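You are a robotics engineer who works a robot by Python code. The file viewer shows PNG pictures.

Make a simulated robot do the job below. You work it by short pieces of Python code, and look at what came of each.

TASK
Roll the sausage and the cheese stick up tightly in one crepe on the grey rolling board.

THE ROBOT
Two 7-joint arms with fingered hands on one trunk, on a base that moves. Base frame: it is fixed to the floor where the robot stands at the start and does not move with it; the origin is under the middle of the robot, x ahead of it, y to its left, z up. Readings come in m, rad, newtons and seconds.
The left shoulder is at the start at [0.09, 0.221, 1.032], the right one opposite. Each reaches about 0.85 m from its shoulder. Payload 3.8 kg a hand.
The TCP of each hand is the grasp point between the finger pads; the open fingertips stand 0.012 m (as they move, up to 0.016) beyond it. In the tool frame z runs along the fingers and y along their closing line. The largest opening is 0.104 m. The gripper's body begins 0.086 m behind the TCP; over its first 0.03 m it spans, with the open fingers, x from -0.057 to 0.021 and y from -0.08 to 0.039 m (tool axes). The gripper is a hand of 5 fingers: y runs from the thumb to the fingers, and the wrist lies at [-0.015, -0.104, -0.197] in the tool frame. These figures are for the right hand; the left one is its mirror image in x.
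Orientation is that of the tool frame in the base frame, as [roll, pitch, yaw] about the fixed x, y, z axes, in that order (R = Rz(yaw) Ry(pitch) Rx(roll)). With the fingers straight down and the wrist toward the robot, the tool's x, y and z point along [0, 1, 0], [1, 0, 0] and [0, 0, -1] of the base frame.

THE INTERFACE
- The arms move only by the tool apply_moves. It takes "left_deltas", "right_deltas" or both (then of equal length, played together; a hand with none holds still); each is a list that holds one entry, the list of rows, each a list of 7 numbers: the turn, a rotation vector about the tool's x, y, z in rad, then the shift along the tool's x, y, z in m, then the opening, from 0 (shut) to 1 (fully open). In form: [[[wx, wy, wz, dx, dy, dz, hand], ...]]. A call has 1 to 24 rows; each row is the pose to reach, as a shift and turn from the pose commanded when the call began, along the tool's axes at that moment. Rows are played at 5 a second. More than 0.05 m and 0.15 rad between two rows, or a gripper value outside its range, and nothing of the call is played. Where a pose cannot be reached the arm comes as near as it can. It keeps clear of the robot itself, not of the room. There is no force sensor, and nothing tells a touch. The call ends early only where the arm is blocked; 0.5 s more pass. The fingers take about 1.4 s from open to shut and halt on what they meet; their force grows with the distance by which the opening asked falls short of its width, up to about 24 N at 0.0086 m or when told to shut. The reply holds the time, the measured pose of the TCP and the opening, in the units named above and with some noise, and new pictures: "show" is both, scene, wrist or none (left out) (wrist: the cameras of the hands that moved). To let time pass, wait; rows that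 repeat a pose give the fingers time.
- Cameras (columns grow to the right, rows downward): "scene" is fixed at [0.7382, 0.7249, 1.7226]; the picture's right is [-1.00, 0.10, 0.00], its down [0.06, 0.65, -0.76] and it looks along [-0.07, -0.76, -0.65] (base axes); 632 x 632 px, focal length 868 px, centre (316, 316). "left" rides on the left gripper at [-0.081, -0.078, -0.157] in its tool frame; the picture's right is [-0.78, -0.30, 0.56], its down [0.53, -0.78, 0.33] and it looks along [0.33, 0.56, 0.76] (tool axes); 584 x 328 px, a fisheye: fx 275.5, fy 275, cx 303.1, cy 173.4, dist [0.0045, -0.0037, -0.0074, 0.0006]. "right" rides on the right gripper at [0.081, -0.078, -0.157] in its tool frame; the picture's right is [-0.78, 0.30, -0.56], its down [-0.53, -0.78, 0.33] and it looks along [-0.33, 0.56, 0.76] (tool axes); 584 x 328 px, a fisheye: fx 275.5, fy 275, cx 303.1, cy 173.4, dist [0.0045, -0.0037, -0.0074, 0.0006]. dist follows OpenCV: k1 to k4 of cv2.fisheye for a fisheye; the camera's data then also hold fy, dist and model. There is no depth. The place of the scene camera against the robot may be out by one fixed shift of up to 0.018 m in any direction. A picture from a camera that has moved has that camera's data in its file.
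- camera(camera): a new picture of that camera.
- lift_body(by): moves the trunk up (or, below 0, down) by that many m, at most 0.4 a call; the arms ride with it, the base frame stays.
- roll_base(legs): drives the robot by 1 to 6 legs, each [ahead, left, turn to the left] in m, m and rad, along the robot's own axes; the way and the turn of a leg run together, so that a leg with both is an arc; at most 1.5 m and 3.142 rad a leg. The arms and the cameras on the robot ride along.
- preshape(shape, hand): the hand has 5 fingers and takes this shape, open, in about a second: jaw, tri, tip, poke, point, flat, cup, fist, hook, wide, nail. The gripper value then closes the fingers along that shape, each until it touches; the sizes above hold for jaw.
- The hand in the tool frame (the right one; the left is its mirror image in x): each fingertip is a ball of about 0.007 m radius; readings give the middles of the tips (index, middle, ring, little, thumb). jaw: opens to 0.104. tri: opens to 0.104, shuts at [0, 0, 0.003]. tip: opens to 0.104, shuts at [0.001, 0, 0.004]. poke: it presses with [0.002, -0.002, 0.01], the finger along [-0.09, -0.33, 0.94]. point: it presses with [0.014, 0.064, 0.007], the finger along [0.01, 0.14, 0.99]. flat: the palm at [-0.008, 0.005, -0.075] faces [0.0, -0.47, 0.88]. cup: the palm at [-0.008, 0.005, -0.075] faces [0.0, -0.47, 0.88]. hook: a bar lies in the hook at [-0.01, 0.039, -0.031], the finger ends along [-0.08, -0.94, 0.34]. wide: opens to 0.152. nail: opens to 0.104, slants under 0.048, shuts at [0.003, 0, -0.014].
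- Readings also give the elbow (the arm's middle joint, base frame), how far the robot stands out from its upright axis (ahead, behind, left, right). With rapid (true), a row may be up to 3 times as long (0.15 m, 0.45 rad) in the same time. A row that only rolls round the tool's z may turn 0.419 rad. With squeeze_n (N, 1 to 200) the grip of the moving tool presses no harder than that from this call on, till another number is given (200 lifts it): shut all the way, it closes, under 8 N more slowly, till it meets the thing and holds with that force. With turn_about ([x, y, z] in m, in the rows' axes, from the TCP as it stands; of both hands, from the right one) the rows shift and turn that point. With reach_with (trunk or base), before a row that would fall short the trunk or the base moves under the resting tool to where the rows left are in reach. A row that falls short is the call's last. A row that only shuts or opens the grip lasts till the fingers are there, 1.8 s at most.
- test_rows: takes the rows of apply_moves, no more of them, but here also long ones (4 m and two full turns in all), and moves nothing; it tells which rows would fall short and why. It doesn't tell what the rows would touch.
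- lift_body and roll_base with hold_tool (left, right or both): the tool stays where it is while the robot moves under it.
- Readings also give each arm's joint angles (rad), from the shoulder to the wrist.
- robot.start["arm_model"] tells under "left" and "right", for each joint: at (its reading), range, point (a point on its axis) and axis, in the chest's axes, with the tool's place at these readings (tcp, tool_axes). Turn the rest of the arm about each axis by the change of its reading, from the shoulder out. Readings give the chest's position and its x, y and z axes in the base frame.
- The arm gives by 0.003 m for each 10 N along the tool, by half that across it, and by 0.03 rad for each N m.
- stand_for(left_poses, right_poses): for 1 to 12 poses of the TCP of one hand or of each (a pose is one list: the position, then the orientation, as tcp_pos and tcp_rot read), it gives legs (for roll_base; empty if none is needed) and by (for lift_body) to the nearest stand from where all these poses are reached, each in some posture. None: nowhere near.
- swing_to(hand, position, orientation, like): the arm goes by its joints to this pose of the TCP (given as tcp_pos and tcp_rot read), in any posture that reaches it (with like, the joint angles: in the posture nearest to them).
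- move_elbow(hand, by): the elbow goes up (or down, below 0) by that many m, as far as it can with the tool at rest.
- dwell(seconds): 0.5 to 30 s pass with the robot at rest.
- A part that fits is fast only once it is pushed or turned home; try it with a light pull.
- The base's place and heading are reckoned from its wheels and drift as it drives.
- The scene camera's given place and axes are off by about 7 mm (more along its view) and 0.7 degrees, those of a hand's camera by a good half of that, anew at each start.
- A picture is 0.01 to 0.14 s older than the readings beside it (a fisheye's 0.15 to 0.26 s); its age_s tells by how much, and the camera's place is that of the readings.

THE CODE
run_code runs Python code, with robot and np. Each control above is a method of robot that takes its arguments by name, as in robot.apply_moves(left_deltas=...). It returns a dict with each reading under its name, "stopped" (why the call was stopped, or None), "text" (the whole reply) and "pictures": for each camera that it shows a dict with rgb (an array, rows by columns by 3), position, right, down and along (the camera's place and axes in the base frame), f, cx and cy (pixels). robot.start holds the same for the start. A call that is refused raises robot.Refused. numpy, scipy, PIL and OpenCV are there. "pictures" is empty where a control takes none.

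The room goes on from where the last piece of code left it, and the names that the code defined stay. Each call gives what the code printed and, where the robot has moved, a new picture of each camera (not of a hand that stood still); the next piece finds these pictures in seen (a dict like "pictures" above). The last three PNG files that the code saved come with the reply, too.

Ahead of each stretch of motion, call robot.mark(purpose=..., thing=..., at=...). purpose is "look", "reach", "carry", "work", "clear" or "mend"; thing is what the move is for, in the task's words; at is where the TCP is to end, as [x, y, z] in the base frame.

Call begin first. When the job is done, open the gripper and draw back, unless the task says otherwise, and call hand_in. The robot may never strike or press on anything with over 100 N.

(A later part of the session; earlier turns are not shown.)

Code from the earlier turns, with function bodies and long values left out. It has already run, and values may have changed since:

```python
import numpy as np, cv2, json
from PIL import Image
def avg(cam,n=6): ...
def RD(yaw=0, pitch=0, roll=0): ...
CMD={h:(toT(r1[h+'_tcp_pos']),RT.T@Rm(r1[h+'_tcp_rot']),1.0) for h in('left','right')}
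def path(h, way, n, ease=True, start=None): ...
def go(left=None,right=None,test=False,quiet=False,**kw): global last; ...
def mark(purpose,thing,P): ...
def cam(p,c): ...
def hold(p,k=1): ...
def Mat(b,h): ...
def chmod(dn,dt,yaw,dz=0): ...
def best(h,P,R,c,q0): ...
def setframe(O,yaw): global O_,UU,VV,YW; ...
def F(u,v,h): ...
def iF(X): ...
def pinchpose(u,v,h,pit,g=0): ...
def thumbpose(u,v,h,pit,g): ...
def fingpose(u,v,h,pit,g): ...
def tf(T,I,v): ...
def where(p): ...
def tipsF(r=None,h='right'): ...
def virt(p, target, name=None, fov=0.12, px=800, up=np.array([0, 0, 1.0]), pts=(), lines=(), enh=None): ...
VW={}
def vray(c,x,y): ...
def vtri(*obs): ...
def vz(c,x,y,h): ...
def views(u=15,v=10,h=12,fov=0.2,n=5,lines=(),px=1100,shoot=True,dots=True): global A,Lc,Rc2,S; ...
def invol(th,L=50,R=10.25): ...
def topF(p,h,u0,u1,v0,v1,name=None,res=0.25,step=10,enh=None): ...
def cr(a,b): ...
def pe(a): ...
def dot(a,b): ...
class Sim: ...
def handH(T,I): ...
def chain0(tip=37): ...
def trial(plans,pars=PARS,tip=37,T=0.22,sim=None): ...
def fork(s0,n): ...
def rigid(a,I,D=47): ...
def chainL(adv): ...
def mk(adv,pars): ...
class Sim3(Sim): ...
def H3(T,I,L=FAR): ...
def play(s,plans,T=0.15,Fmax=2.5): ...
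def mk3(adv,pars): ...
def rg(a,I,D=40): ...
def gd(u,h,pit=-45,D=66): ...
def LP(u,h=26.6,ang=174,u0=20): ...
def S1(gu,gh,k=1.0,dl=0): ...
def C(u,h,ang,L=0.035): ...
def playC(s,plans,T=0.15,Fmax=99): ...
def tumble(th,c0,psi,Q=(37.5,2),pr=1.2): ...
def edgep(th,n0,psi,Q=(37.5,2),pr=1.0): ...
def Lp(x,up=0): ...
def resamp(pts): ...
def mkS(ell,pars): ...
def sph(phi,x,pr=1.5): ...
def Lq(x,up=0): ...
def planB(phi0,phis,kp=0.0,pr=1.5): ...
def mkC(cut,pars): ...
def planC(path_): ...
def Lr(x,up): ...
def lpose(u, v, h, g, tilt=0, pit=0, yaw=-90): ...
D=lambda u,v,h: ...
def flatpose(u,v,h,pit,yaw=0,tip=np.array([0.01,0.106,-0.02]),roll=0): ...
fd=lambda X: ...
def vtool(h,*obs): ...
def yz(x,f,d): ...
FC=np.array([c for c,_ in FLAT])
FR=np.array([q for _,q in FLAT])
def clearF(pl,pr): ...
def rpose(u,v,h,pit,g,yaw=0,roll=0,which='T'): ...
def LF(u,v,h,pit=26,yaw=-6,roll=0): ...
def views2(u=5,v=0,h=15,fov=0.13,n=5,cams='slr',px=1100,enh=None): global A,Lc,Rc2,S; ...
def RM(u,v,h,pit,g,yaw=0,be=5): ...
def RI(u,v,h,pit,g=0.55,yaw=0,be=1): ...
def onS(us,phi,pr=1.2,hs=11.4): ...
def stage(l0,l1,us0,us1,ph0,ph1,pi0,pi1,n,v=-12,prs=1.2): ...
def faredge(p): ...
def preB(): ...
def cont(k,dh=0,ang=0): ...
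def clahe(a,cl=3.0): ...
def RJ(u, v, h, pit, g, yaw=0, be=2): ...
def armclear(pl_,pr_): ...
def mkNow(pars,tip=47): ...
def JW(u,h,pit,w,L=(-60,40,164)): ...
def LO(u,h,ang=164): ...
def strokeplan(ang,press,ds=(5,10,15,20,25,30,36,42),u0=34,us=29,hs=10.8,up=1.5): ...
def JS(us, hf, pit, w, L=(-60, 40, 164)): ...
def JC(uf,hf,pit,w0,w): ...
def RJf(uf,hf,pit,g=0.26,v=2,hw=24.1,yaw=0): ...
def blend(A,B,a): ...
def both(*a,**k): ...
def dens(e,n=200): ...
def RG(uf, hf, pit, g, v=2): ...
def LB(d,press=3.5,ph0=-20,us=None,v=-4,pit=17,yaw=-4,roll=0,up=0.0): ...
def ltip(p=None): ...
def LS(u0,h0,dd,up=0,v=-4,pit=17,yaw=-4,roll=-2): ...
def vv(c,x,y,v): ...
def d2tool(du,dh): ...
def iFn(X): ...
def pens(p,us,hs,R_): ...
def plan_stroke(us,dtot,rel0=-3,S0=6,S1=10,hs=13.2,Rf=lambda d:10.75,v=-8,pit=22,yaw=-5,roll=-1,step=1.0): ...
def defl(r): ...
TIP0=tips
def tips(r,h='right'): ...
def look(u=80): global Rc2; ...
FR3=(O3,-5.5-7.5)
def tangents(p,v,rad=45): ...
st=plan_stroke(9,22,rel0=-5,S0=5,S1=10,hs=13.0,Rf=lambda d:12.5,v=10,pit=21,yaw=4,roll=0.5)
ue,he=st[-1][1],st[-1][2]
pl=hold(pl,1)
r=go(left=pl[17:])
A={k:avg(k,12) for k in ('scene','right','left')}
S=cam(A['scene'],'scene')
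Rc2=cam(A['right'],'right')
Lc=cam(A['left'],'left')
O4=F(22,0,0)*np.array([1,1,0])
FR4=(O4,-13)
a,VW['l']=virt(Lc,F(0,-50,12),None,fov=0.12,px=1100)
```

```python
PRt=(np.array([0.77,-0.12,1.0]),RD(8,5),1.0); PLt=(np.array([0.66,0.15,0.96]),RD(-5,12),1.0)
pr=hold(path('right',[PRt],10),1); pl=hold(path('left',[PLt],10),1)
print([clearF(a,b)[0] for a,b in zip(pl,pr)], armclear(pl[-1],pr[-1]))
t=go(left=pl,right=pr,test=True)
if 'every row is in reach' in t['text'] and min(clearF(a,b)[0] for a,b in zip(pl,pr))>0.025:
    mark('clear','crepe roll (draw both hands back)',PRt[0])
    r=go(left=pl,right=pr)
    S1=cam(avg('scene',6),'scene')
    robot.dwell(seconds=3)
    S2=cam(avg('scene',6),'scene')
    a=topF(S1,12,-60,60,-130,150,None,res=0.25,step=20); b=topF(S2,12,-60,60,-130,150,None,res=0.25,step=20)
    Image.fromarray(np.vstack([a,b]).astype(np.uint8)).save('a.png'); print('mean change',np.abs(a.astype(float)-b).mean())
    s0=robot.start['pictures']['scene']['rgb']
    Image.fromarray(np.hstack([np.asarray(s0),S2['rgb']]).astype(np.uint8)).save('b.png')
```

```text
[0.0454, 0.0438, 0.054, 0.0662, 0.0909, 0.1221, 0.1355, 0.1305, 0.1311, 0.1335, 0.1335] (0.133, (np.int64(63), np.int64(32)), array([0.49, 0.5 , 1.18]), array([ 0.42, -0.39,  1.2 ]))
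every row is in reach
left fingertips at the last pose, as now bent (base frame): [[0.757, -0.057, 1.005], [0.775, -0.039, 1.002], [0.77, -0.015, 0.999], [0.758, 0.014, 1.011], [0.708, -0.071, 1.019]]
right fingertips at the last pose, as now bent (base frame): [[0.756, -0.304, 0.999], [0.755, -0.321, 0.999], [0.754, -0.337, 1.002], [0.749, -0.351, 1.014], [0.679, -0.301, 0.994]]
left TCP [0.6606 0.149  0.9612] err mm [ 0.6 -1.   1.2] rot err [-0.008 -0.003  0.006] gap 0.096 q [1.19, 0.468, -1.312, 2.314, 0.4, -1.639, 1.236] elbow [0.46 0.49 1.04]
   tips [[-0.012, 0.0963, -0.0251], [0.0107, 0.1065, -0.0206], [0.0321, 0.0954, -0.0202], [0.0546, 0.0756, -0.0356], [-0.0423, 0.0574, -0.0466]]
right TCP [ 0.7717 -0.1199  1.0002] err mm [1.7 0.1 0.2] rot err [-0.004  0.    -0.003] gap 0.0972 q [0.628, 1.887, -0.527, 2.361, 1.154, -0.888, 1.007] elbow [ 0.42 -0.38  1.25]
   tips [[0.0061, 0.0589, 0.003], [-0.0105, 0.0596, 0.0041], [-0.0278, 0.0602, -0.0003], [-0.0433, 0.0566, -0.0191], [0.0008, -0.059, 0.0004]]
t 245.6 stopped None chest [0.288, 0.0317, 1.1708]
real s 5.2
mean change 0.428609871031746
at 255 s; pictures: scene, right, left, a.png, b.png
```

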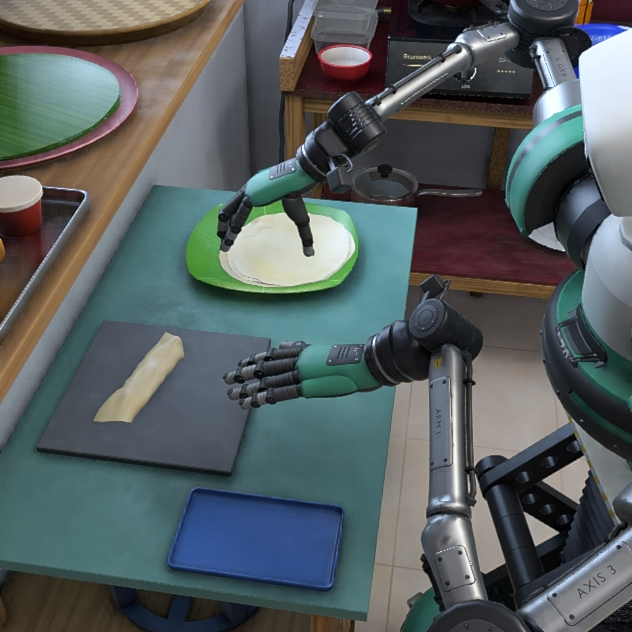

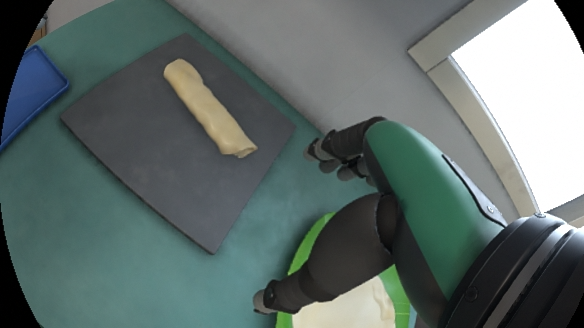

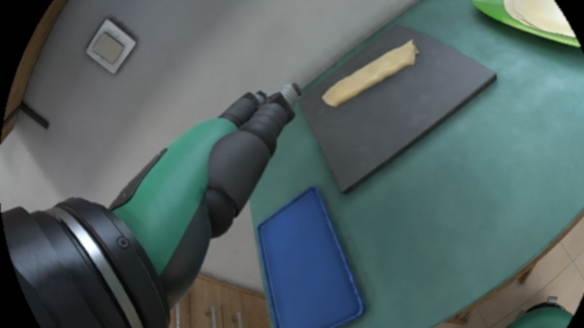

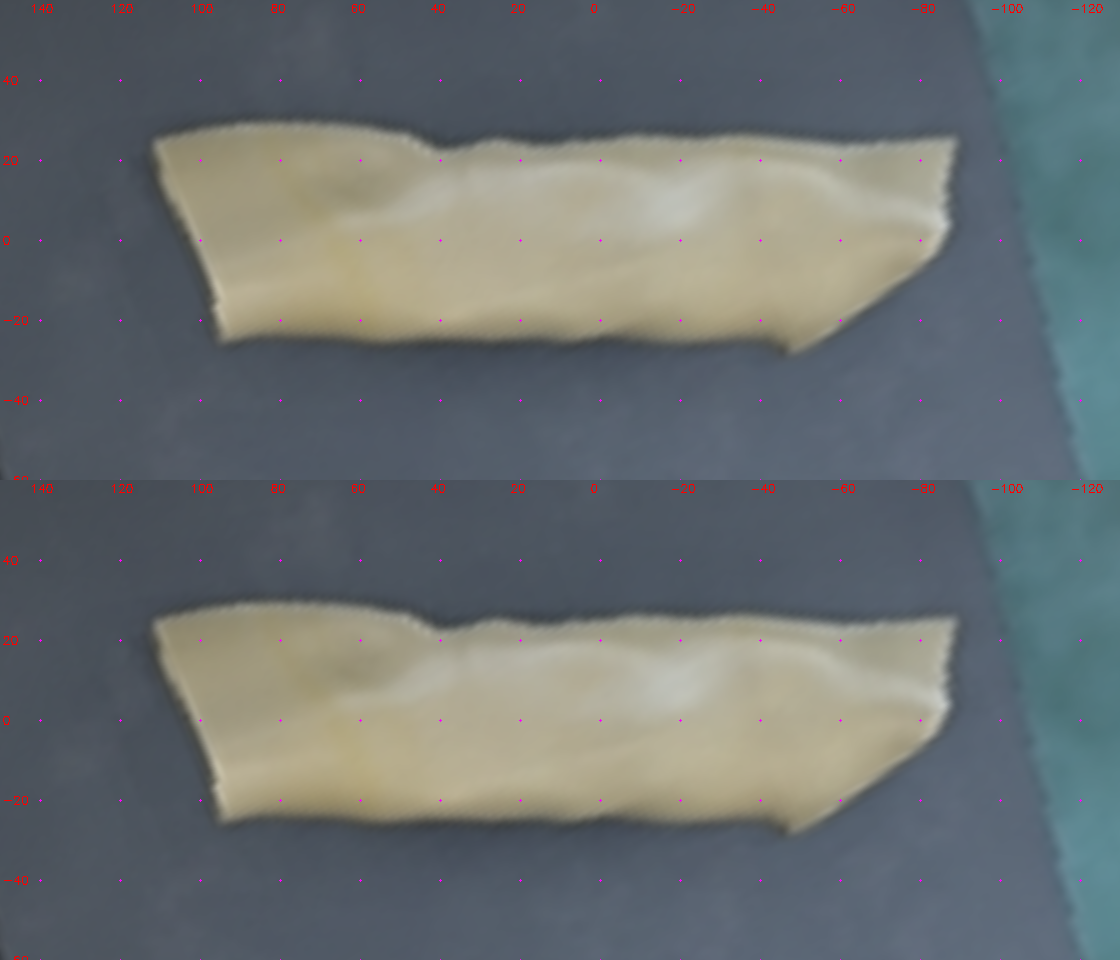

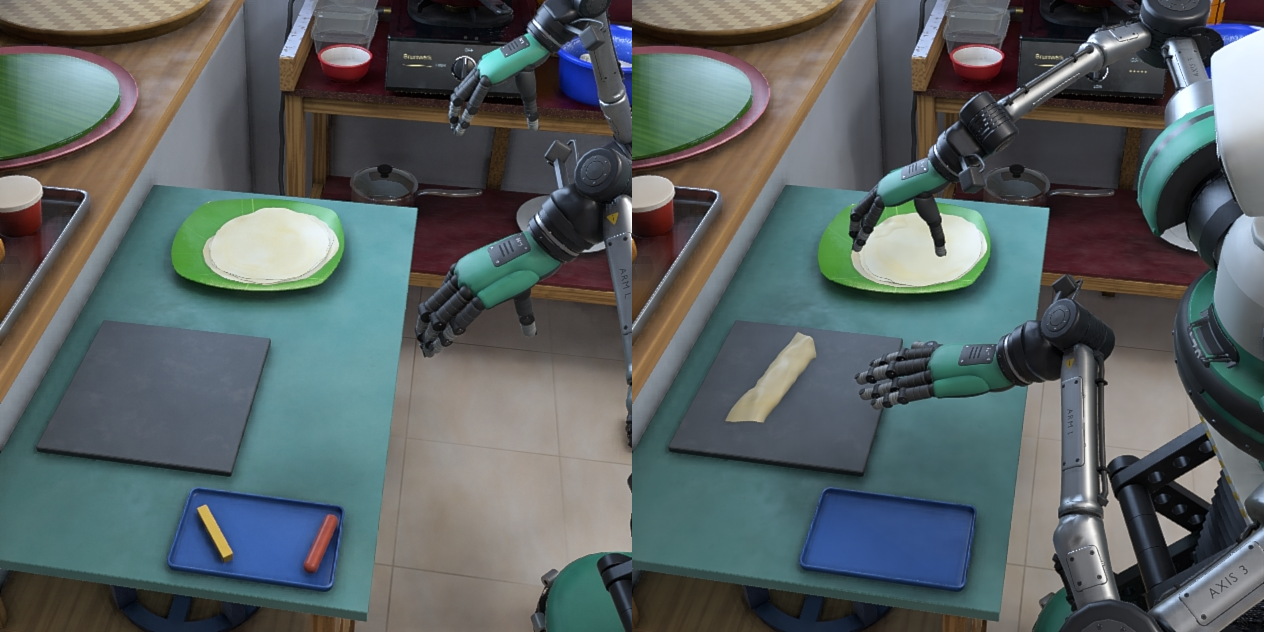

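Request:
hand_in()

```text
Handed in.
```

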